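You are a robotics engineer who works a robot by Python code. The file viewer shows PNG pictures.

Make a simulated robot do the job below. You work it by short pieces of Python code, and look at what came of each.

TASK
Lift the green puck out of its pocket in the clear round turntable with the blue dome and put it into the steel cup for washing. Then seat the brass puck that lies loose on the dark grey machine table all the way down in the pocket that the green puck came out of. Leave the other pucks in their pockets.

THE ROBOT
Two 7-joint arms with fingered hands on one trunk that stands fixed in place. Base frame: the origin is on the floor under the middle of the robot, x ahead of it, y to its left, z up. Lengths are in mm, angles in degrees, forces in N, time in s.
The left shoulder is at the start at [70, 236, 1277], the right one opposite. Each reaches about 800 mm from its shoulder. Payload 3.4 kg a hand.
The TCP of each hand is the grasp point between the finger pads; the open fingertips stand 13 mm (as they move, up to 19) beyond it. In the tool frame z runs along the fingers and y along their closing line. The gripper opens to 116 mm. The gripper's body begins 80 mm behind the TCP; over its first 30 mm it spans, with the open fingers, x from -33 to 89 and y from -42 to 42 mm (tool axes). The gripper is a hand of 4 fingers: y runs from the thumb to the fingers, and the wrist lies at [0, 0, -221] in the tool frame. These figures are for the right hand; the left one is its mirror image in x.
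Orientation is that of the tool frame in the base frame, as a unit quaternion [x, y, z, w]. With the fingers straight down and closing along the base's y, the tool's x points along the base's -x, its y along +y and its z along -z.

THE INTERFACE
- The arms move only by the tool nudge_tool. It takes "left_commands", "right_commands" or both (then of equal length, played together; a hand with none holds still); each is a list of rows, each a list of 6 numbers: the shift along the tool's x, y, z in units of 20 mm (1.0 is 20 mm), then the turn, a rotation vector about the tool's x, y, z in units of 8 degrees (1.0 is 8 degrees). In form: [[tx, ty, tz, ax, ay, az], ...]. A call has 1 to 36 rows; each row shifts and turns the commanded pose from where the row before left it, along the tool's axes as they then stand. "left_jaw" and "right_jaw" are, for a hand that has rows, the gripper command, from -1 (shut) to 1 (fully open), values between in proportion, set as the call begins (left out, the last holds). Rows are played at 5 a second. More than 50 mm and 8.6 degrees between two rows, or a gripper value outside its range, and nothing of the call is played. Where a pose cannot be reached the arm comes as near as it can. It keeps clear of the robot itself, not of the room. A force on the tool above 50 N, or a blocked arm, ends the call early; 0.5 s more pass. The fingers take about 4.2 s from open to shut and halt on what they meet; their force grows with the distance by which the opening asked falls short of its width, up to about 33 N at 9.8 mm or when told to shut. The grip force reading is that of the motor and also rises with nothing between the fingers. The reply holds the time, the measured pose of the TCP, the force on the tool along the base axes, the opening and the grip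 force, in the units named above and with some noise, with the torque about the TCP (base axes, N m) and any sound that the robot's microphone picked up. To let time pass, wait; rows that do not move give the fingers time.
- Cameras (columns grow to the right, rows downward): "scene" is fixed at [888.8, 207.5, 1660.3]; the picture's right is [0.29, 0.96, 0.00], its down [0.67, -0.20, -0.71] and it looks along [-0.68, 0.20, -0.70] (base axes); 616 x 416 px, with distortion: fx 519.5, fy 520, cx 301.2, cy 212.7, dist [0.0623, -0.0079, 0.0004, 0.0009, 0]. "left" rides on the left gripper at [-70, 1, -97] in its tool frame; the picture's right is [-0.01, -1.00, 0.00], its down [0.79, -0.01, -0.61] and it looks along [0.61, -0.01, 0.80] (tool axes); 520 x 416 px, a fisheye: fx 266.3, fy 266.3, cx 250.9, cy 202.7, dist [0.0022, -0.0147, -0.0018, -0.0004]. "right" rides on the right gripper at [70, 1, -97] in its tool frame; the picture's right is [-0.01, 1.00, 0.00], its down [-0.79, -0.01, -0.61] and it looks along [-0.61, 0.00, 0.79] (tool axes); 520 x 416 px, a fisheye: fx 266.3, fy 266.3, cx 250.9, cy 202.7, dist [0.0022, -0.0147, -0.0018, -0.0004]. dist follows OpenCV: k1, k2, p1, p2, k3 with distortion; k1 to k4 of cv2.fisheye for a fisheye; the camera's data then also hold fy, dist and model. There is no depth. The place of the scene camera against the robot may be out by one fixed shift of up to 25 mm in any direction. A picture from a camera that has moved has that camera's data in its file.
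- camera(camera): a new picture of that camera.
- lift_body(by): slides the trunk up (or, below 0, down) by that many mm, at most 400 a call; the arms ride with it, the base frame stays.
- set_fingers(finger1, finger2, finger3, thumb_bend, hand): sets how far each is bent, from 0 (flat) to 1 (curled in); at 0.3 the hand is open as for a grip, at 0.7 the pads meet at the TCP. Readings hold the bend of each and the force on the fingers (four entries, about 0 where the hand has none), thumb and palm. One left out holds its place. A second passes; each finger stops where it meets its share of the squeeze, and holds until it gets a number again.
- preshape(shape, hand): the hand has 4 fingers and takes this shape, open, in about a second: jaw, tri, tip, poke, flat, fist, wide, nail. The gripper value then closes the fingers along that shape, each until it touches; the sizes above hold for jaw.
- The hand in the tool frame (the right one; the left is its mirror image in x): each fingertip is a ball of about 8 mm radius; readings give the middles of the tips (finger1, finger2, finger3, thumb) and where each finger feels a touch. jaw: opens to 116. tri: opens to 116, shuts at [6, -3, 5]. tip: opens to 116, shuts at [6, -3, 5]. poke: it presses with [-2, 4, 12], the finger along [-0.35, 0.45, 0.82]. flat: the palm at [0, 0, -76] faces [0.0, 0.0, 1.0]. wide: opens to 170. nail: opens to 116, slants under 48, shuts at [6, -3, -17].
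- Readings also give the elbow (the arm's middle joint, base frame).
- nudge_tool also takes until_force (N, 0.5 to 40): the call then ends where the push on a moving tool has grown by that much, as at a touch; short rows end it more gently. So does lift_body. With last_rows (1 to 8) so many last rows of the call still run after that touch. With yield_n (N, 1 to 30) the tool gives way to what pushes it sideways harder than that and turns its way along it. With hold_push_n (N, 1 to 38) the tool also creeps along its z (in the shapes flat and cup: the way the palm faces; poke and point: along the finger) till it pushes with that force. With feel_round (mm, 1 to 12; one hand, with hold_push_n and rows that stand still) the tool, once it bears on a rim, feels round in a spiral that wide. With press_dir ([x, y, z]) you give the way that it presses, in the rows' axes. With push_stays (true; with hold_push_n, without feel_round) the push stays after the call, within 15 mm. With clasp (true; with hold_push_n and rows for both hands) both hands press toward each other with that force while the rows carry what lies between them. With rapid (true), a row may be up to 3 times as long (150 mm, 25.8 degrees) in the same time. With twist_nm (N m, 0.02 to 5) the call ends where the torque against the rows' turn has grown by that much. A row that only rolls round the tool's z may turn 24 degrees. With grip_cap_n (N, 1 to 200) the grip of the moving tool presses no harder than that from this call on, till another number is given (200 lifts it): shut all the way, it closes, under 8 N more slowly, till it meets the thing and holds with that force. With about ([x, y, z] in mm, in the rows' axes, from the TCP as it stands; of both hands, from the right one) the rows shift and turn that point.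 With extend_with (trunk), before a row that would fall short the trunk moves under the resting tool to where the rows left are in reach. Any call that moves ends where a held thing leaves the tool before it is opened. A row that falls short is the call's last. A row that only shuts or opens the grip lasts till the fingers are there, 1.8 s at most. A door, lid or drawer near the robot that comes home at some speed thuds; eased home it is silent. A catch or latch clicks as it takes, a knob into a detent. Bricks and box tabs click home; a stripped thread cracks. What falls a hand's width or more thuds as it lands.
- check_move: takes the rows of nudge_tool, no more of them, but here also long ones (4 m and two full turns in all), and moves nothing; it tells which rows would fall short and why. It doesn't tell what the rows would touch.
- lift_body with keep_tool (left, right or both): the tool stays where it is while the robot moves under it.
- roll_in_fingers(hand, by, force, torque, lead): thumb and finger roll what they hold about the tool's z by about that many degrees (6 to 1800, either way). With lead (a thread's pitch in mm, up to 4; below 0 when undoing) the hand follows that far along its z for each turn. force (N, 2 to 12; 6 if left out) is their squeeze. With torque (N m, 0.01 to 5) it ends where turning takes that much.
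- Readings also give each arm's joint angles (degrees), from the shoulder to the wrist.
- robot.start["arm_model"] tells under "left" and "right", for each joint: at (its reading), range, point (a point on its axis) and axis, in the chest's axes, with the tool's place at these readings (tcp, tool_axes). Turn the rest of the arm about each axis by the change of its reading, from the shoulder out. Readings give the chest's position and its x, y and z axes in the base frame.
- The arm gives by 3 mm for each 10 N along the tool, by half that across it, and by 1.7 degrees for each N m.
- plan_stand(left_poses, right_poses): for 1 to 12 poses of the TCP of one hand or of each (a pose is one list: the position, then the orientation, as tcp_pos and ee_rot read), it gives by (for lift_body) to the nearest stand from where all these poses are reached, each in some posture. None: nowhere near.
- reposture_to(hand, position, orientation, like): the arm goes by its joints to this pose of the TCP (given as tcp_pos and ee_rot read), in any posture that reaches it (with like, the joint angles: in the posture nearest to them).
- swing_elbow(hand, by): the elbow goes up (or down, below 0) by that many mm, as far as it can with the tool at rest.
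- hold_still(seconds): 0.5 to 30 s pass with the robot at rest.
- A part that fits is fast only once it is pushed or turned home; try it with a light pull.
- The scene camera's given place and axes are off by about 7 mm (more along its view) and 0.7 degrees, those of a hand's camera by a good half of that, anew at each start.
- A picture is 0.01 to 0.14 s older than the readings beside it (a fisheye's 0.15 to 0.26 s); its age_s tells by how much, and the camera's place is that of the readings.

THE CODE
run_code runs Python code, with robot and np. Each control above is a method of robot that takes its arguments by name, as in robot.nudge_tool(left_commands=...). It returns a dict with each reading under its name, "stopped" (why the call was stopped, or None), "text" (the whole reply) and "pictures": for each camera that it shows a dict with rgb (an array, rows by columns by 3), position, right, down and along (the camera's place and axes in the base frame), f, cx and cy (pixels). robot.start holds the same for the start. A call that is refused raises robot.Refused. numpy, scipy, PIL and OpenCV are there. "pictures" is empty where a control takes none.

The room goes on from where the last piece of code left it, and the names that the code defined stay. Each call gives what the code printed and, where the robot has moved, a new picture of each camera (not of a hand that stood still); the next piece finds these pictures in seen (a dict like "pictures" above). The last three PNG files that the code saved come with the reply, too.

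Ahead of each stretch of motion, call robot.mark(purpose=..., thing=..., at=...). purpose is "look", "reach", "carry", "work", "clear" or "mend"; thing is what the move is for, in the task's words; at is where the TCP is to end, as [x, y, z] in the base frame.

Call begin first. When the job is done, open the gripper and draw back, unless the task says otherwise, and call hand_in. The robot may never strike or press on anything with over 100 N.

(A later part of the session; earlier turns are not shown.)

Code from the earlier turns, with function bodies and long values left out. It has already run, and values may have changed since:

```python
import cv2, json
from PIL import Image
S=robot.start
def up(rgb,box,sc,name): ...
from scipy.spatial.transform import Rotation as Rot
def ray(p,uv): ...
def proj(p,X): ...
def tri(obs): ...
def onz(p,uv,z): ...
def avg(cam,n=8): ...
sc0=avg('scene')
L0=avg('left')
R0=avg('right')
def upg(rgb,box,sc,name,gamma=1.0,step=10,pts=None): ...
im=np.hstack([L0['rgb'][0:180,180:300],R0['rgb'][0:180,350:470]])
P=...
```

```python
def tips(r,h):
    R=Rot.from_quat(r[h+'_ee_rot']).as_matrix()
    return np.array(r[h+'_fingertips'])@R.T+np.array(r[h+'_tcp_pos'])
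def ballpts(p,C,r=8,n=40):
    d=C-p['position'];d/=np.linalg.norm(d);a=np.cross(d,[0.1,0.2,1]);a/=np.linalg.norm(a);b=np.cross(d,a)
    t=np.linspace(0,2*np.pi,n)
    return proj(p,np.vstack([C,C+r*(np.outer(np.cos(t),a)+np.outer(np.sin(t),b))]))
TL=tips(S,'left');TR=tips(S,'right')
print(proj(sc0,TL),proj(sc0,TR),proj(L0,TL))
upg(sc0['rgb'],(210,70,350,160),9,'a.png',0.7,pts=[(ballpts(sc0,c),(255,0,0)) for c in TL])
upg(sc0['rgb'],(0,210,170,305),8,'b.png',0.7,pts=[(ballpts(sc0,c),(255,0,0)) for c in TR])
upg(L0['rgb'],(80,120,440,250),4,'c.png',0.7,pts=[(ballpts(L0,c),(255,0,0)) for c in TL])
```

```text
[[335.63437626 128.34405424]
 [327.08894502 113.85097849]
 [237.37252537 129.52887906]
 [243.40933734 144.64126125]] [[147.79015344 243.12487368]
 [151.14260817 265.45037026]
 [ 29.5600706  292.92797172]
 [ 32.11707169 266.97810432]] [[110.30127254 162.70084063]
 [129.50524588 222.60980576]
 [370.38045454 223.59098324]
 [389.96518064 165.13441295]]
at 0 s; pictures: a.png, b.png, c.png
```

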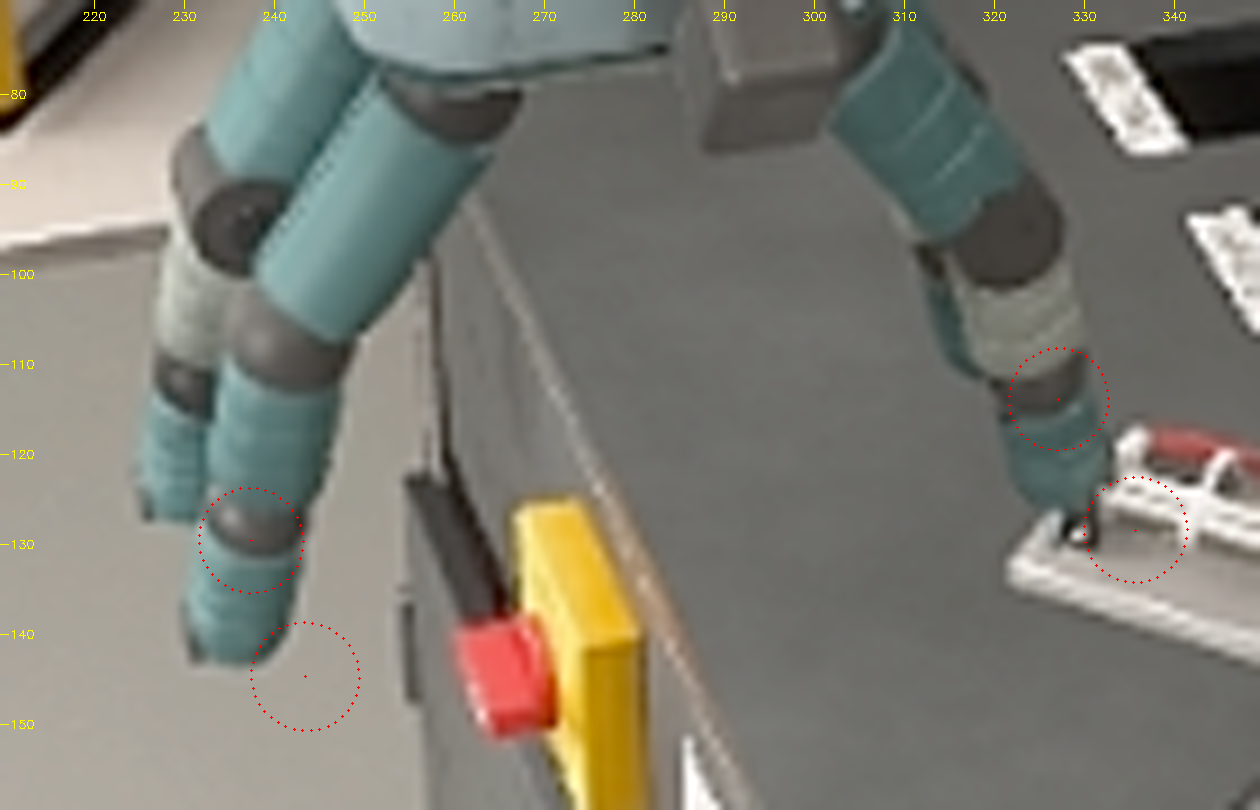

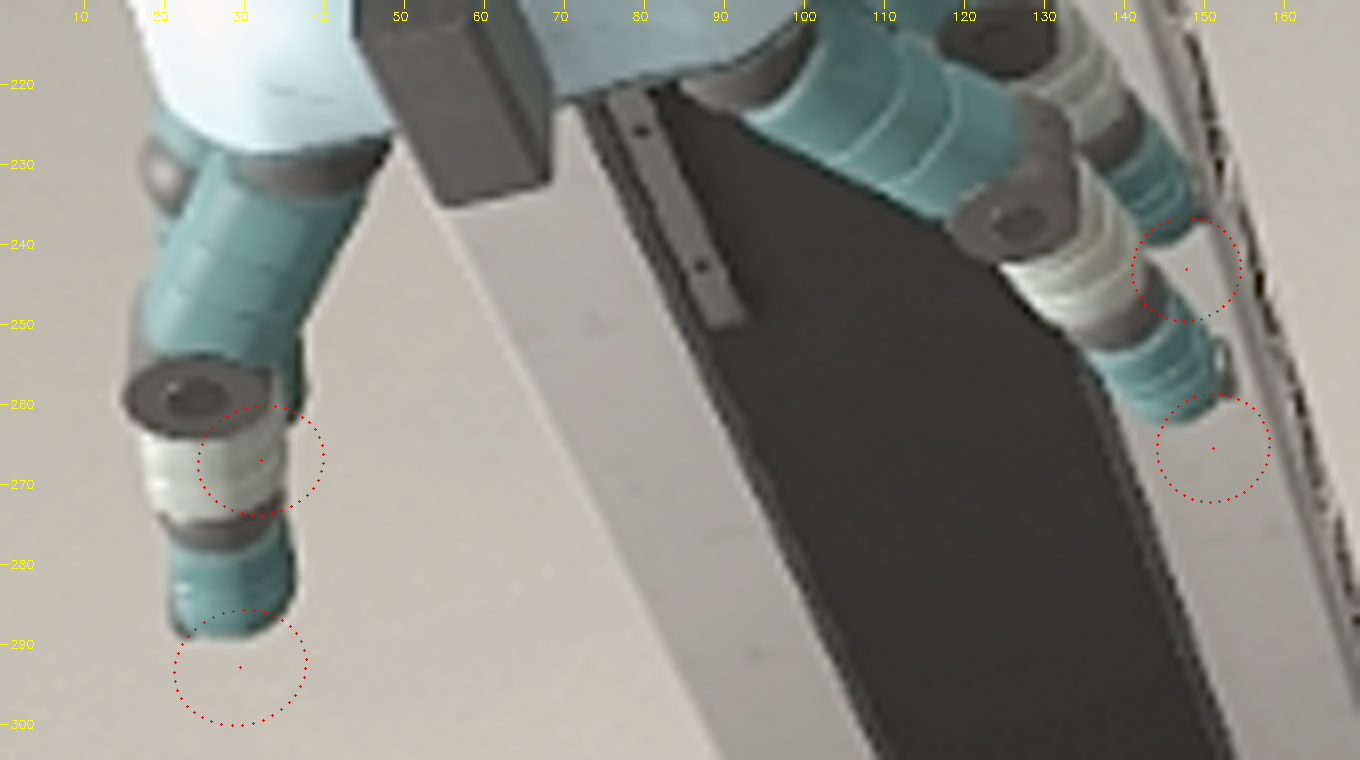

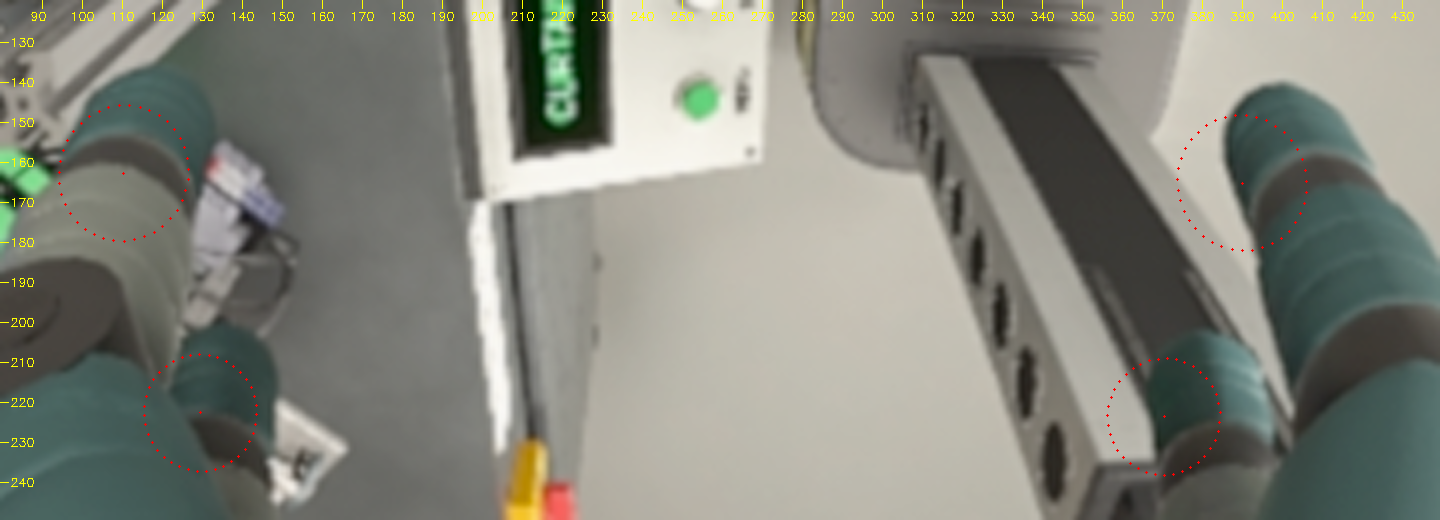

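```python
from scipy.optimize import least_squares
def corr(p,c):
    # c: shift in camera axes (3), rotvec deg in camera axes (3)
    R=np.array([p['right'],p['down'],p['along']]).T
    U,_,Vt=np.linalg.svd(R);R=U@Vt
    q=dict(p);q['position']=p['position']+R@c[:3]
    R2=R@Rot.from_rotvec(np.radians(c[3:6])).as_matrix()
    q['right'],q['down'],q['along']=R2.T
    return q
pics={'s0':(sc0,0),'L0':(L0,1),'R0':(R0,2)}
PT={'green top':[('s0',(443.3,186.5)),('L0',(53.5,119))],
'puck8 top':[('s0',(486.5,215.5)),('L0',(26,72.5))],
'puck5 top':[('s0',(469.5,134.5)),('L0',(29.5,186.5))],
'pocket6':[('s0',(437.3,160.8)),('L0',(57.5,163))],
'label6':[('s0',(452.7,164)),('L0',(45.5,154.3))],
'label5':[('s0',(476,149.2)),('L0',(28,169))],
'dot1':[('s0',(451.4,147.7)),('L0',(46.7,178.7))],
'dot2':[('s0',(432.2,173.6)),('L0',(64,147.5))],
'dot3':[('s0',(465.8,164.4)),('L0',(35.7,151.5))],
'post top':[('s0',(398.5,170.2)),('L0',(85.2,145.5))],
'brass':[('s0',(417.7,295.5)),('L0',(124.5,13.3)),('R0',(491.8,107.8))],
'sensor tail':[('s0',(393,200.5)),('L0',(103,109.5))],
'wire':[('s0',(414.5,141)),('L0',(65.7,184.3))],
'cup rim':[('s0',(443.8,346.5)),('R0',(481.3,171))],
'bgreen':[('s0',(260.6,238.3)),('L0',(254.4,144.6))],
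'bwhite':[('s0',(267.7,260.3)),('L0',(255.2,116.8))],
'byellow':[('s0',(275.8,284.3)),('L0',(255.8,86.6))],
'bblack':[('s0',(284.8,311)),('L0',(256.4,54.7)),('R0',(391.8,24))],
'bgrey':[('s0',(294.5,339.7)),('L0',(257,22.7)),('R0',(389,56))],
'bblue':[('s0',(305.1,371)),('R0',(384.8,88))],
'dc1':[('s0',(308.6,301.8)),('L0',(231.2,55.5)),('R0',(415.8,30.3))],
'dc2':[('s0',(334.8,290)),('L0',(201.4,57.2)),('R0',(442,38))],
'dc3':[('s0',(278.5,223)),('L0',(232.8,156))],
'dc4':[('s0',(301.7,212.3)),('L0',(207.6,160.1))],
'screw':[('s0',(243.6,233.3)),('L0',(267,157.4))],
'pulley':[('s0',(479,300.3)),('R0',(513,149.8))],
'gpulley':[('s0',(536,366.3)),('R0',(497.5,216.3))],
}
KN=[('L0',TL[0],(116.5,153)),('L0',TL[1],(135,215)),('L0',TL[2],(381.5,216.5)),('L0',TL[3],(402,157)),
('s0',TL[0],(327.3,120.8)),('s0',TL[2],(230,122)),('s0',TL[3],(236,137.5)),
('s0',TR[0],(143.3,233.5)),('s0',TR[1],(146,255.8)),('s0',TR[2],(28.3,282))]
def bundle(verbose=True):
    names=list(PT)
    X0=np.array([tri([(pics[a][0],uv) for a,uv in PT[n]])[0] for n in names])
    sig=np.array([15,15,15,.7,.7,.7,4,4,4,.4,.4,.4,4,4,4,.4,.4,.4])
    def f(x):
        C=x[:18].reshape(3,6);X=x[18:].reshape(-1,3)
        cp={k:corr(p,C[i]) for k,(p,i) in pics.items()}
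        r=[x[:18]/sig]
        for n,Xi in zip(names,X):
            for a,uv in PT[n]: r.append((proj(cp[a],Xi)-uv)/0.5)
        for a,Xi,uv in KN: r.append((proj(cp[a],Xi)-uv)/(0.8 if a[0]=='s' else 1.5))
        return np.concatenate(r)
    s=least_squares(f,np.r_[np.zeros(18),X0.ravel()],loss='soft_l1')
    C=s.x[:18].reshape(3,6);X=dict(zip(names,s.x[18:].reshape(-1,3)))
    cov=np.linalg.inv(s.jac.T@s.jac);sd=np.sqrt(np.diag(cov))
    cp={k:corr(p,C[i]) for k,(p,i) in pics.items()}
    if verbose:
        print(C.round(2));print(sd[:18].reshape(3,6).round(2))
        for i,n in enumerate(names): print(n,X[n].round(1),sd[18+3*i:21+3*i].round(1),[(a,(proj(cp[a],X[n])-uv).round(1).tolist()) for a,uv in PT[n]])
        print([(a,(proj(cp[a],Xi)-uv).round(1).tolist()) for a,Xi,uv in KN])
    return C,X,cp
np.set_printoptions(suppress=True,linewidth=160)
C,X,cp=bundle()
upg(R0['rgb'],(80,120,440,250),4,'c.png',0.7,pts=[(ballpts(cp['R0'],c),(255,0,0)) for c in TR])
upg(L0['rgb'],(80,120,440,250),4,'b.png',0.7,pts=[(ballpts(cp['L0'],c),(255,0,0)) for c in TL])
```

```text
[[  7.2   -0.07 -16.12  -1.03   0.3    0.26]
 [ -4.89   3.42   3.01  -0.27  -0.07  -0.27]
 [  0.95  -3.53   0.27   0.04   0.08  -0.18]]
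[[4.04 4.26 2.1  0.32 0.31 0.19]
 [0.97 0.87 0.81 0.35 0.31 0.19]
 [2.87 4.13 3.   0.33 0.27 0.33]]
green top [278.1 687.4 987.5] [2.9 3.4 4.4] [('s0', [-0.3, 0.7]), ('L0', [-0.6, 0.2])]
puck8 top [371.3 724.3 991. ] [2.5 2.8 3.1] [('s0', [0.2, -0.3]), ('L0', [0.3, -0.1])]
puck5 top [148.7 816.6 990.1] [4.1 4.6 4.1] [('s0', [0.0, -0.1]), ('L0', [0.1, -0.1])]
pocket6 [186.2 726.5 969.8] [3.6 3.8 3.9] [('s0', [-0.0, 0.0]), ('L0', [-0.0, 0.0])]
label6 [208.3 748.9 972.8] [3.5 3.8 3.9] [('s0', [-0.1, 0.2]), ('L0', [-0.2, 0.1])]
label5 [181.2 817.4 974.7] [3.8 4.4 4. ] [('s0', [-0.0, 0.0]), ('L0', [-0.0, 0.0])]
dot1 [149.8 779.8 964.5] [4.3 4.6 4.5] [('s0', [0.1, -0.3]), ('L0', [0.2, -0.2])]
dot2 [214.  701.8 964.1] [3.3 3.5 3.7] [('s0', [-0.1, 0.1]), ('L0', [-0.1, 0.1])]
dot3 [217.1 773.9 973.1] [3.4 3.8 3.7] [('s0', [-0.0, 0.0]), ('L0', [-0.0, 0.0])]
post top [ 237.   609.3 1016.6] [2.6 2.7 3.2] [('s0', [0.1, -0.1]), ('L0', [0.1, -0.0])]
brass [426.8 581.  876.5] [2.6 2.2 2.9] [('s0', [-0.2, 0.0]), ('L0', [-0.3, 0.0]), ('R0', [-0.2, 0.1])]
sensor tail [279.1 584.2 982.4] [2.4 2.3 3.1] [('s0', [0.2, -0.1]), ('L0', [0.2, -0.0])]
wire [ 173.8  671.2 1024.7] [3.5 3.5 3.7] [('s0', [-0.0, 0.1]), ('L0', [-0.1, 0.1])]
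cup rim [555.5 555.9 923.4] [2.4 2.2 3.3] [('s0', [0.1, -0.2]), ('R0', [-0.4, 0.1])]
bgreen [114.4 354.9 771.6] [4.8 2.7 6.1] [('s0', [0.1, 0.0]), ('L0', [0.1, 0.0])]
bwhite [183.1 354.3 772.7] [4.  2.5 5.1] [('s0', [0.1, 0.0]), ('L0', [0.1, 0.1])]
byellow [252.1 354.4 773.6] [3.5 2.3 4.4] [('s0', [0.1, 0.0]), ('L0', [0.1, 0.0])]
bblack [321.  354.5 771.9] [3.  2.1 3.3] [('s0', [-0.0, 0.1]), ('L0', [0.1, 0.1]), ('R0', [0.2, -0.0])]
bgrey [389.6 354.7 772.3] [2.9 2.  3.1] [('s0', [-0.1, 0.0]), ('L0', [-0.0, -0.1]), ('R0', [0.1, -0.1])]
bblue [458.4 354.7 773.8] [3.  2.  3.4] [('s0', [-0.1, 0.1]), ('R0', [0.2, -0.0])]
dc1 [321.  404.9 783.7] [3.  2.2 3.2] [('s0', [-0.1, -0.1]), ('L0', [-0.2, -0.2]), ('R0', [-0.0, -0.1])]
dc2 [320.8 461.2 801.7] [2.9 2.2 3.2] [('s0', [0.0, -0.2]), ('L0', [-0.1, 0.1]), ('R0', [-0.3, 0.2])]
dc3 [ 89.6 404.8 782.4] [5.3 2.8 6.6] [('s0', [0.1, 0.0]), ('L0', [0.0, 0.0])]
dc4 [ 88.2 461.8 799.9] [5.5 3.  6.6] [('s0', [-0.0, 0.0]), ('L0', [-0.0, -0.0])]
screw [ 71.9 323.  754.1] [5.5 2.8 6.8] [('s0', [0.1, 0.0]), ('L0', [0.1, 0.1])]
pulley [493.2 655.7 922.4] [2.6 2.7 3.3] [('s0', [-0.0, 0.0]), ('R0', [0.1, -0.0])]
gpulley [642.4 646.3 968.2] [2.3 2.7 3.7] [('s0', [-0.1, 0.2]), ('R0', [0.6, -0.0])]
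[('L0', [0.5, -0.9]), ('L0', [0.3, 0.0]), ('L0', [-0.7, 0.4]), ('L0', [-0.3, 0.2]), ('s0', [-0.5, -0.3]), ('s0', [0.3, -0.1]), ('s0', [0.2, -0.6]), ('s0', [-0.2, 0.2]), ('s0', [0.5, -0.4]), ('s0', [-0.2, 0.6])]
at 0 s; pictures: c.png, b.png
```

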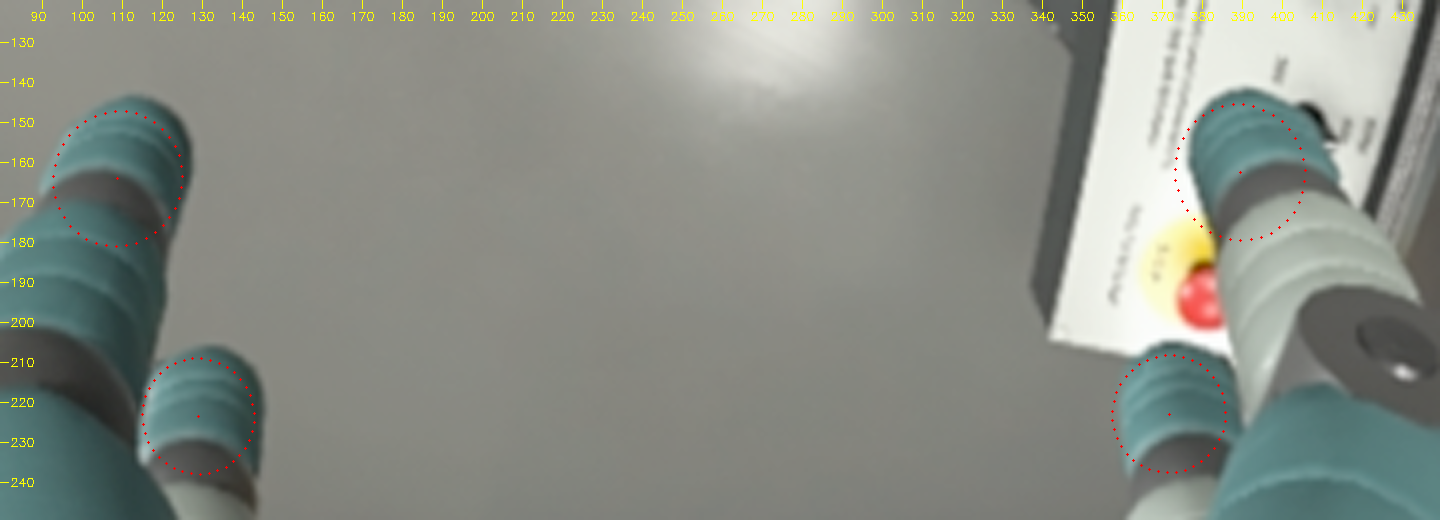

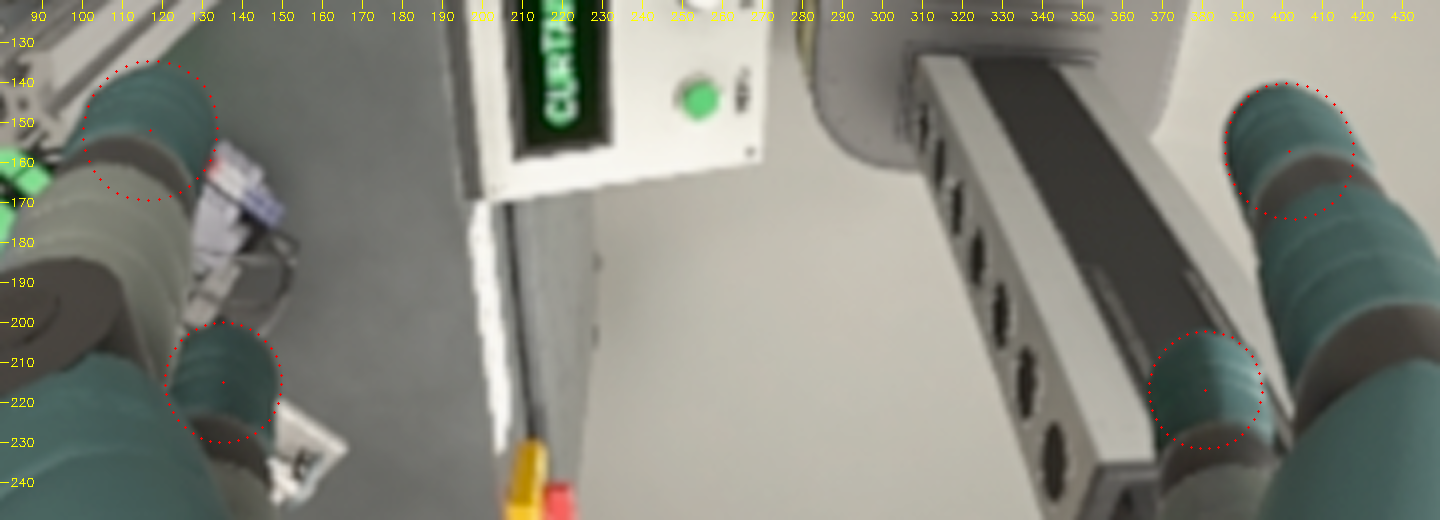

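```python
KN+=[('R0',TR[3],(112,160.5)),('R0',TR[2],(130.7,220.3)),('R0',TR[1],(373.3,220)),('R0',TR[0],(393,158.7))]
PT['laser bot']=[('s0',(483.7,195)),('L0',(12,81.3))]
PT['sensor tip']=[('s0',(433,190.7)),('L0',(61.5,117.5))]
PT['block corner']=[('s0',(432.7,126.7)),('L0',(49.7,198.5))]
PT['post base']=[('s0',(384,235.3)),('L0',(133.3,100.3))]
PT['green top']=[('s0',(443.3,186.7)),('L0',(53,119.7))]
C,X,cp=bundle()
s=cp['s0'];l=cp['L0'];r=cp['R0']
def onvert(p,uv,xy):
    d=ray(p,uv);o=p['position'];t=((np.array(xy)-o[:2])@d[:2])/(d[:2]@d[:2]);return (o+t*d).round(1)
lt=onvert(s,(491.5,170),X['laser bot'][:2]);print('laser top',lt)
for uv in [(491.5,170),(507,168),(519,202),(534,199)]: print(onz(s,uv,lt[2]))
print('plug',onz(s,(515.5,185),lt[2]), onvert(s,(519,168),onz(s,(515.5,185),lt[2])[:2]))
bz=X['block corner'][2]
print('block',[onz(s,uv,bz) for uv in [(402,119),(432.7,126.7),(422,143),(391.5,135.5),(413,131)]])
print('green dia',onz(s,(434.6,186.7),X['green top'][2]),onz(s,(452.2,186.9),X['green top'][2]))
print('brass dia',onz(s,(408.7,295),X['brass'][2]),onz(s,(426.7,296),X['brass'][2]))
print('cup dia',onz(s,(414.5,342),X['cup rim'][2]),onz(s,(473,351),X['cup rim'][2]),onz(s,(440,321.5),X['cup rim'][2]),onz(s,(448,372),X['cup rim'][2]))
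print('curtain',tri([(s,(545,413)),(r,(481,226.5))]))
upg(sc0['rgb'],(380,0,616,200),6,'a.png',0.7)
upg(L0['rgb'],(0,150,200,416),5,'b.png',0.6)
upg(R0['rgb'],(400,130,520,416),4,'c.png',0.6)
```

```text
[[  7.7   -1.61 -16.66  -1.15   0.27   0.21]
 [ -4.87   3.51   3.06  -0.21  -0.07  -0.25]
 [ -0.78  -1.71   0.42   0.09   0.19  -0.22]]
[[3.54 3.63 2.03 0.27 0.27 0.18]
 [0.9  0.73 0.79 0.28 0.28 0.18]
 [0.78 0.77 0.91 0.3  0.18 0.2 ]]
green top [277.4 688.4 986.8] [2.4 2.9 3.2] [('s0', [-0.2, 0.2]), ('L0', [-0.2, 0.1])]
puck8 top [371.7 724.3 991.1] [2.1 2.7 2.8] [('s0', [0.1, -0.2]), ('L0', [0.2, -0.1])]
puck5 top [149.3 816.1 990.2] [3.8 4.5 4. ] [('s0', [0.0, -0.1]), ('L0', [0.1, -0.1])]
pocket6 [186.7 726.2 969.7] [3.3 3.7 3.8] [('s0', [-0.0, 0.0]), ('L0', [-0.0, 0.0])]
label6 [208.8 748.7 972.7] [3.2 3.7 3.8] [('s0', [-0.1, 0.2]), ('L0', [-0.2, 0.2])]
label5 [181.7 817.  974.7] [3.5 4.2 3.8] [('s0', [-0.0, 0.0]), ('L0', [-0.0, 0.0])]
dot1 [150.4 779.4 964.5] [4.  4.4 4.3] [('s0', [0.1, -0.3]), ('L0', [0.2, -0.2])]
dot2 [214.5 701.6 964. ] [2.9 3.4 3.6] [('s0', [-0.1, 0.1]), ('L0', [-0.1, 0.1])]
dot3 [217.6 773.6 973.1] [3.  3.7 3.6] [('s0', [-0.0, 0.0]), ('L0', [-0.0, 0.0])]
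post top [ 237.4  609.2 1016.5] [2.4 2.6 3.1] [('s0', [0.1, -0.1]), ('L0', [0.1, -0.0])]
brass [427.3 581.  876.7] [2.  2.2 2.5] [('s0', [-0.3, 0.0]), ('L0', [-0.5, -0.0]), ('R0', [-0.3, 0.0])]
sensor tail [279.4 584.1 982.3] [2.1 2.3 3. ] [('s0', [0.1, -0.1]), ('L0', [0.1, -0.0])]
wire [ 174.3  670.9 1024.7] [3.3 3.5 3.6] [('s0', [-0.0, 0.1]), ('L0', [-0.1, 0.1])]
cup rim [556.3 555.9 924.1] [1.8 2.  2.6] [('s0', [0.1, -0.2]), ('R0', [-0.3, 0.0])]
bgreen [114.3 354.8 770.1] [4.2 2.4 5.8] [('s0', [0.1, 0.0]), ('L0', [0.1, 0.0])]
bwhite [183.3 354.2 771.5] [3.4 2.3 4.9] [('s0', [0.1, 0.0]), ('L0', [0.1, 0.1])]
byellow [252.5 354.3 772.7] [2.9 2.1 4.2] [('s0', [0.1, 0.0]), ('L0', [0.1, 0.0])]
bblack [321.4 354.4 771.1] [2.4 2.  3.1] [('s0', [-0.0, 0.2]), ('L0', [0.1, 0.1]), ('R0', [0.2, -0.0])]
bgrey [390.2 354.6 771.8] [2.3 1.8 2.8] [('s0', [-0.1, 0.1]), ('L0', [-0.1, -0.1]), ('R0', [0.1, -0.1])]
bblue [459.2 354.7 773.5] [2.3 1.9 3.1] [('s0', [-0.1, 0.2]), ('R0', [0.3, -0.1])]
dc1 [321.4 404.9 783. ] [2.3 2.1 3. ] [('s0', [-0.2, -0.1]), ('L0', [-0.2, -0.2]), ('R0', [-0.1, -0.1])]
dc2 [321.3 461.3 801.3] [2.3 2.1 3. ] [('s0', [0.0, -0.2]), ('L0', [-0.1, 0.1]), ('R0', [-0.4, 0.3])]
dc3 [ 89.4 404.8 780.8] [4.8 2.6 6.4] [('s0', [0.1, 0.0]), ('L0', [0.1, 0.0])]
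dc4 [ 88.2 461.9 798.5] [4.9 2.9 6.5] [('s0', [-0.0, 0.0]), ('L0', [-0.0, -0.0])]
screw [ 71.7 322.9 752.2] [4.9 2.6 6.5] [('s0', [0.1, 0.0]), ('L0', [0.1, 0.1])]
pulley [493.8 655.7 923.1] [2.  2.5 2.8] [('s0', [-0.0, 0.0]), ('R0', [0.0, -0.0])]
gpulley [643.  646.3 969.3] [1.9 2.4 2.9] [('s0', [-0.1, 0.2]), ('R0', [0.7, -0.0])]
laser bot [ 368.3  705.4 1044.2] [1.9 2.4 2.4] [('s0', [0.0, -0.0]), ('L0', [0.0, -0.0])]
sensor tip [278.  667.9 984.5] [2.5 3.1 3.9] [('s0', [0.3, -0.5]), ('L0', [0.5, -0.2])]
block corner [ 146.6  724.  1027.8] [3.8 4.  3.9] [('s0', [-0.1, 0.3]), ('L0', [-0.2, 0.2])]
post base [255.1 591.6 854.4] [2.7 2.7 3.9] [('s0', [-0.1, 0.1]), ('L0', [-0.1, 0.0])]
[('L0', [0.4, -0.8]), ('L0', [0.2, 0.2]), ('L0', [-0.6, 0.5]), ('L0', [-0.3, 0.2]), ('s0', [-0.6, -0.2]), ('s0', [0.3, -0.0]), ('s0', [0.2, -0.6]), ('s0', [-0.2, 0.3]), ('s0', [0.5, -0.3]), ('s0', [-0.1, 0.5]), ('R0', [-0.5, -0.3]), ('R0', [0.3, 0.2]), ('R0', [0.8, -0.1]), ('R0', [-1.0, 0.5])]
laser top [ 367.2  704.2 1100.7]
[ 367.2  704.2 1100.7]
[ 370.2  731.  1100.7]
[ 445.8  704.2 1100.7]
[ 446.7  729.8 1100.7]
plug [ 410.5  720.9 1100.7] [ 407.2  717.7 1134.7]
block [array([ 102.7,  676.1, 1027.8]), array([ 145.7,  724.6, 1027.8]), array([ 187.8,  680.2, 1027.8]), array([ 147.7,  632.6, 1027.8]), array([ 147. ,  680.1, 1027.8])]
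green dia [272.  673.1 986.8] [282.4 704.9 986.8]
brass dia [421.7 566.2 876.7] [433.2 596.8 876.7]
cup dia [536.  514.5 924.1] [576.5 595.8 924.1] [513.4 571.7 924.1] [597.3 540.9 924.1]
curtain (array([696.1, 633.8, 943.1]), [1.7, 1.7])
at 0 s; pictures: a.png, b.png, c.png
```

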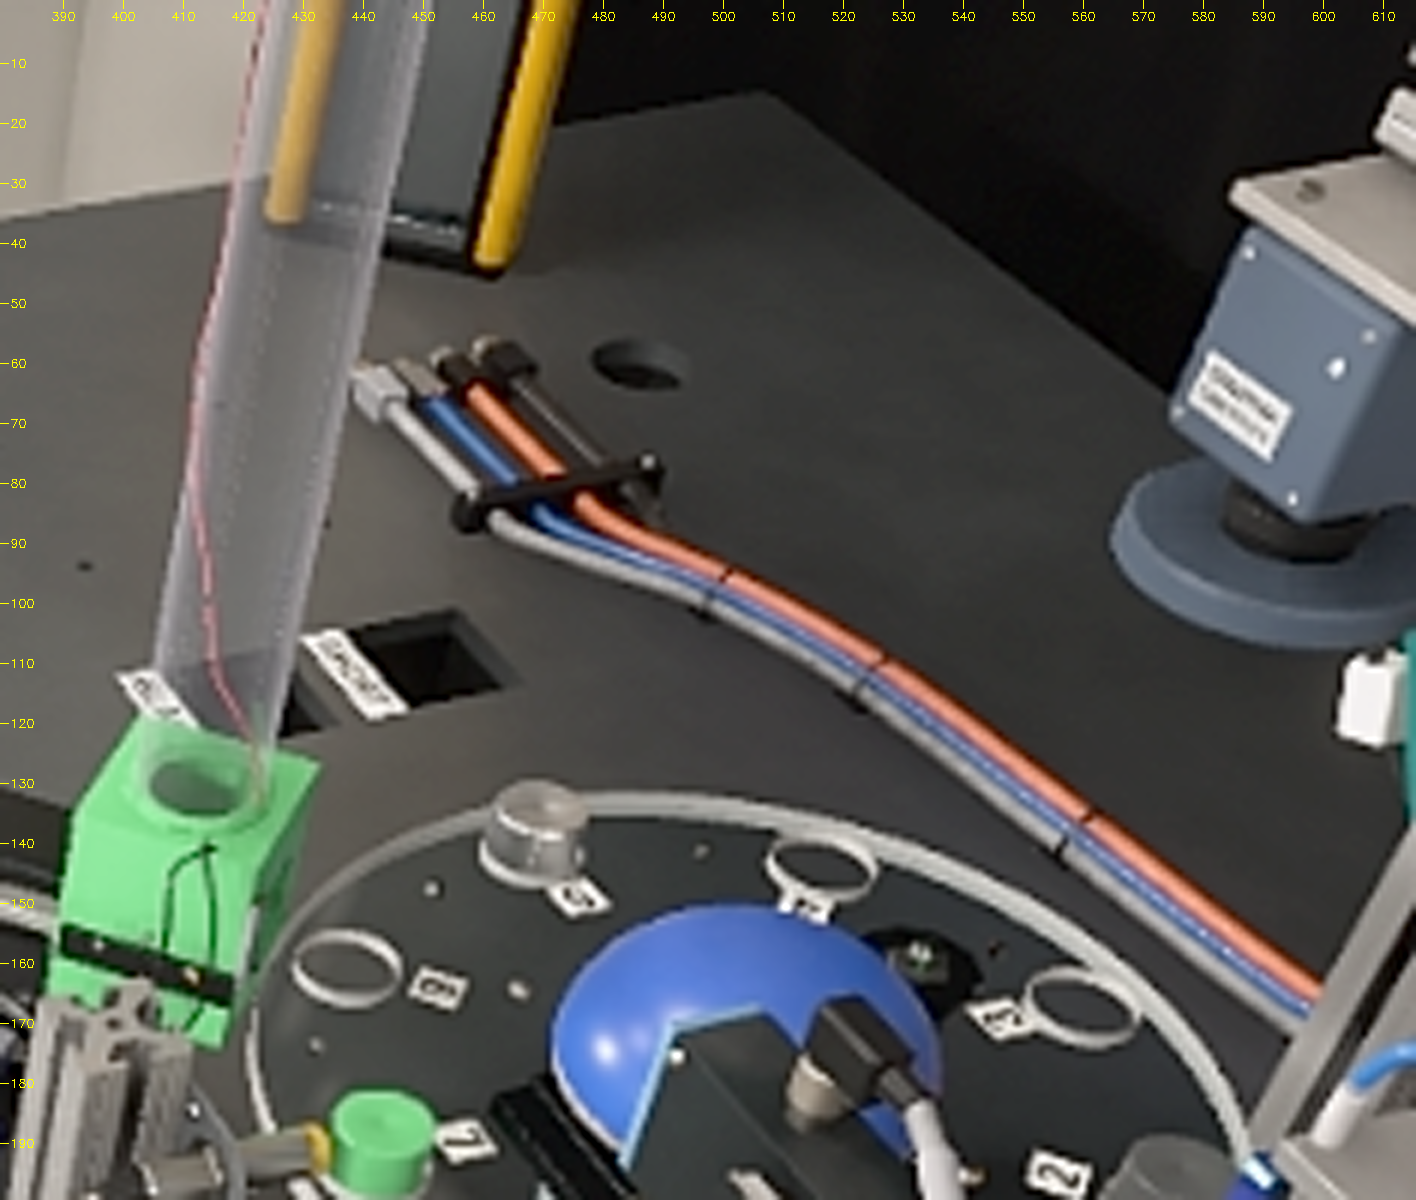

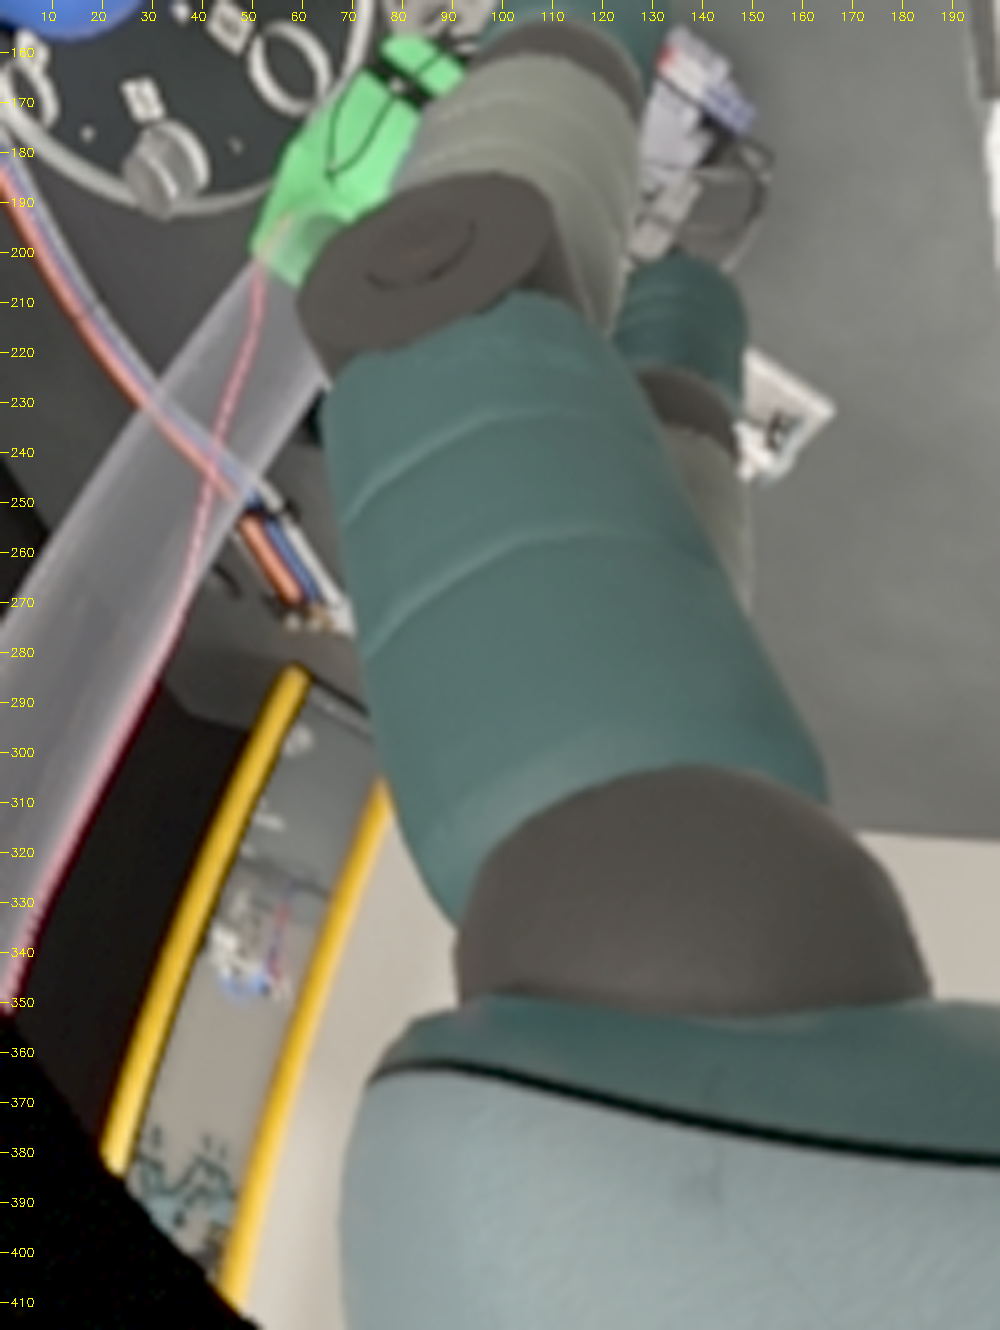

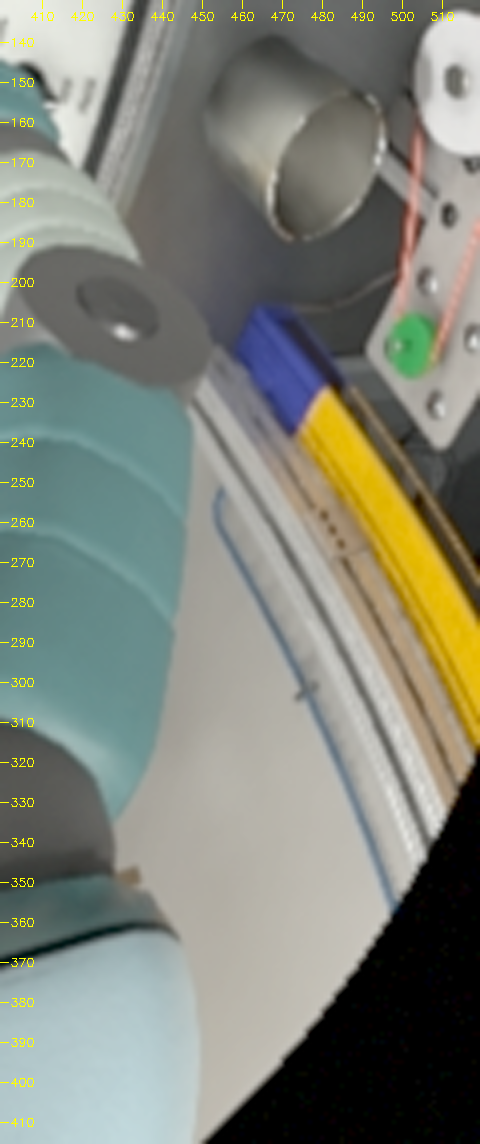

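```python
from scipy.spatial.transform import Slerp
from scipy.interpolate import CubicSpline, PchipInterpolator
RD=Rot.from_quat([0,1,0,0])
def yawR(a): return Rot.from_euler('z',a,degrees=True)*RD
def rows_from(p0,R0_,poses):
    rows=[];p=np.array(p0,float);R=R0_
    for q,Rq in poses:
        rows.append(np.r_[R.inv().apply(np.array(q)-p)/20,np.degrees((R.inv()*Rq).as_rotvec())/8].tolist());p=np.array(q,float);R=Rq
    return rows
last=S
def cur(): return np.array(last['left_tcp_pos'],float),Rot.from_quat(last['left_ee_rot'])
p0,Rc=cur()
print('tube seen up to',onvert(l,(0,345),(165,662)), onvert(s,(437,0),(147,680)))
print('cable loop',tri([(s,(416,248)),(l,(108,67))]))
print('bracket',tri([(s,(416.5,207)),(l,(81,100.5))]))
poses=[((295,580,1150),yawR(70)),((276,682,1070),yawR(90)),((276,682,988),yawR(90)),((276,682,1060),yawR(90)),((400,570,1060),yawR(50)),((550,556,1000),yawR(0)),((550,556,890),yawR(0)),((550,556,980),yawR(0)),((421,581,960),yawR(0)),((421,581,875),yawR(0))]
print(robot.check_move(left_commands=rows_from(p0,Rc,poses))['text'])
poses=poses[:4]+[((400,570,1060),yawR(120)),((560,552,1000),yawR(140)),((560,552,890),yawR(140)),((560,552,980),yawR(140)),((430,577,960),yawR(125)),((430,577,875),yawR(125))]
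rr=robot.check_move(left_commands=rows_from(p0,Rc,poses));print(rr)
print(robot.plan_stand(left_poses=[list(q)+R.as_quat().tolist() for q,R in poses])['text'])
```

```text
tube seen up to [ 146.4  646.8 1303.2] [ 145.4  677.4 1293.3]
cable loop (array([333.2, 619.1, 890. ]), [2.6, 2.6])
bracket (array([297.7, 627.2, 971.7]), [2.2, 2.2])
left hand would fall short: row 7, 8 (row 7: the arm is stretched; short by 86.0 mm and 0.0 degrees; another posture of the arm reaches the last pose; with extend_with the robot looks for a place from which the rows are in reach)
left fingertips at the last pose, as now bent (base frame): [[440.0, 646.0, 871.0], [402.0, 646.0, 871.0], [402.0, 514.0, 870.0], [440.0, 514.0, 871.0]]
{'stopped': None, 'text': 'left hand would fall short: row 6, 7, 8 (row 6: the arm is stretched; short by 5.0 mm and 1.0 degrees; another posture of the arm reaches the last pose; with extend_with the robot looks for a place from which the rows are in reach)\nleft fingertips at the last pose, as now bent (base frame): [[366.0, 554.0, 870.0], [387.0, 523.0, 870.0], [495.0, 599.0, 871.0], [474.0, 630.0, 871.0]]', 'left hand would fall short': 'row 6, 7, 8 (row 6: the arm is stretched; short by 5.0 mm and 1.0 degrees; another posture of the arm reaches the last pose; with extend_with the robot looks for a place from which the rows are in reach)', 'left fingertips at the last pose, as now bent (base frame)': [[366.0, 554.0, 870.0], [387.0, 523.0, 870.0], [495.0, 599.0, 871.0], [474.0, 630.0, 871.0]], 'pictures': {}}
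by: None
at 0 s; pictures: scene
```

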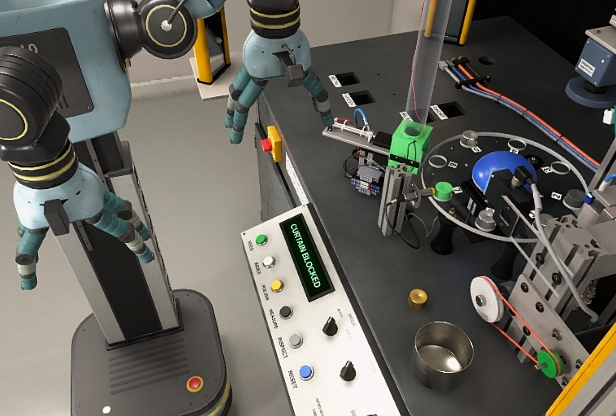

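```python
print('ring light',onvert(s,(592,92),(371,911)))
def show(r,keys=('clock','left_tcp_pos','left_ee_rot','left_force','left_wrist_torque','left_width','left_gripper_force','left_bend','left_finger forces','left_fingertips','left_joint angles','left_elbow','chest position')):
    print('stopped:',r['stopped'])
    for ln in r['text'].split('\n'):
        if not ln.startswith('right') and not ln.startswith('chest axes') and not ln.startswith('trunk'): print(ln)
def path(way,n,p0=None,R0_=None,ease=True):
    if p0 is None: p0,R0_=cur()
    Ps=np.array([p0]+[w[0] for w in way],float);Rs=Rot.concatenate([R0_]+[w[1] for w in way])
    d=np.linalg.norm(np.diff(Ps,axis=0),axis=1)+1e-3+0.5*np.degrees((Rs[:-1].inv()*Rs[1:]).magnitude())
    u=np.r_[0,np.cumsum(d)];u/=u[-1]
    sp=PchipInterpolator(u,Ps);sl=Slerp(u,Rs)
    t=np.arange(1,n+1)/n
    if ease: t=0.35*t+0.65*(0.5-0.5*np.cos(np.pi*t))
    t=np.clip(t,0,1)
    return [(sp(a),sl(a)) for a in t]
def go(way,n,jaw=None,still=0,ease=True,**kw):
    global last
    p0,R0_=cur()
    rows=rows_from(p0,R0_,path(way,n,ease=ease))+[[0]*6]*still
    if jaw is not None: kw['left_jaw']=jaw
    last=robot.nudge_tool(left_commands=rows,**kw);show(last);return last
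def jawv(w): return w/58-1
robot.mark(purpose='reach',thing='green puck',at=[278,682,987])
last=robot.preshape(shape='tri',hand='left');show(last)
go([((295,580,1130),yawR(72))],14,jaw=jawv(56))
```

```text
ring light [ 332.2  877.8 1193.2]
stopped: None
clock: 0.9
left_tcp_pos: [309.4, 359.0, 1237.6]
left_ee_rot: [0.0, 1.0, -0.001, 0.0]
left_force: [-0.9, -0.2, -0.7]
left_wrist_torque: [0.0, -0.02, -0.02]
left_width: 115.9
left_gripper_force: 0.0
left_shape: tri
left_bend: [0.3, 0.3, 0.3, 0.3]
left_finger forces: [0.1, 0.0, 0.0, 0.0, 0.1, 0.0]
left_fingertips: [[-18.6, 65.8, 4.6], [19.0, 65.9, 5.0], [18.7, -66.1, 5.2], [-18.6, -65.5, 4.3]]
left_joint angles: [27.3, 126.8, -5.8, 123.8, -49.0, 91.3, -66.7]
left_elbow: [20.8, 456.3, 1433.0]
chest position: [3.6, 2.6, 1277.9]
stopped: None
clock: 5.0
left_tcp_pos: [295.5, 579.3, 1131.8]
left_ee_rot: [-0.588, 0.809, 0.0, 0.0]
left_force: [0.2, -0.2, -0.3]
left_wrist_torque: [-0.01, 0.04, 0.0]
left_width: 56.1
left_gripper_force: 0.0
left_shape: tri
left_bend: [0.51, 0.51, 0.51, 0.51]
left_finger forces: [0.0, 0.1, 0.0, 0.1, 0.0, 0.1]
left_fingertips: [[-18.9, 35.7, 5.4], [18.7, 35.3, 4.7], [18.6, -36.0, 5.1], [-18.8, -35.9, 5.4]]
left_joint angles: [26.6, 128.5, -45.4, 100.5, -57.7, 73.4, -35.7]
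left_elbow: [19.5, 463.1, 1426.0]
left joints allow a turn about the tool's z of: [140.0, -220.0]
chest position: [3.2, 2.9, 1278.5]
at 5 s; pictures: scene, left
```

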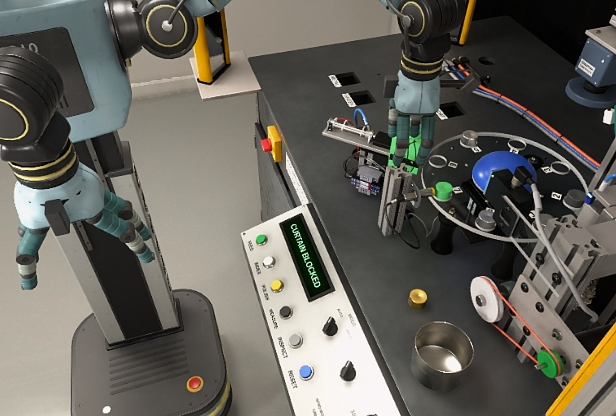

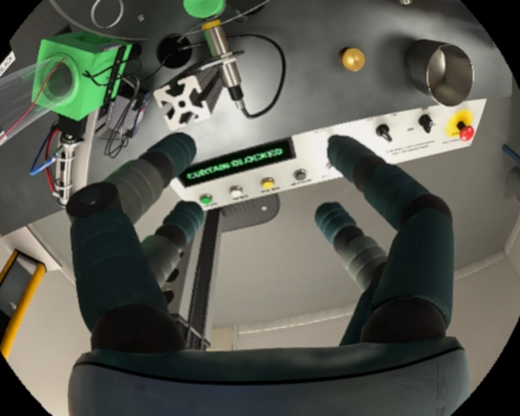

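```python
sc1=avg('scene');L1=avg('left');S1=last
l1=corr(L1,C[1])
print([robot.camera(camera='left')['pictures']['left']['position'] for i in range(3)])
for n in ['green top','pocket6','post top','brass','cup rim','sensor tail','sensor tip','wire','bgreen','bwhite','byellow','bblack','dot2','block corner']: print(n,proj(l1,X[n]).round(1))
upg(L1['rgb'],(70,0,300,140),6,'a.png',0.8,pts=[(proj(l1,np.array(list(X.values()))),(255,0,0))])
upg(L1['rgb'],(170,20,500,230),4,'b.png',0.8,pts=[(proj(l1,np.array(list(X.values()))),(255,0,0))]+[(ballpts(l1,c),(255,0,0)) for c in tips(S1,'left')])
upg(sc1['rgb'],(350,0,500,210),6,'c.png',0.7,pts=[(ballpts(s,c),(255,0,0)) for c in tips(S1,'left')])
```

```text
[array([ 316.4,  644.9, 1227.2]), array([ 316.4,  644.9, 1227.2]), array([ 316.4,  644.9, 1227.2])]
green top [197.5  -6.5]
pocket6 [104.7   5.2]
post top [177.8  96. ]
brass [351.4  53.2]
cup rim [449.9  68.1]
sensor tail [238.3  96.5]
sensor tip [206.3  13.5]
wire [84.3 65.2]
bgreen [203.8 195.3]
bwhite [234.1 188. ]
byellow [266.3 180.1]
bblack [299.3 171.3]
dot2 [137.8  11.5]
block corner [41.6 33.6]
at 5 s; pictures: a.png, b.png, c.png
```

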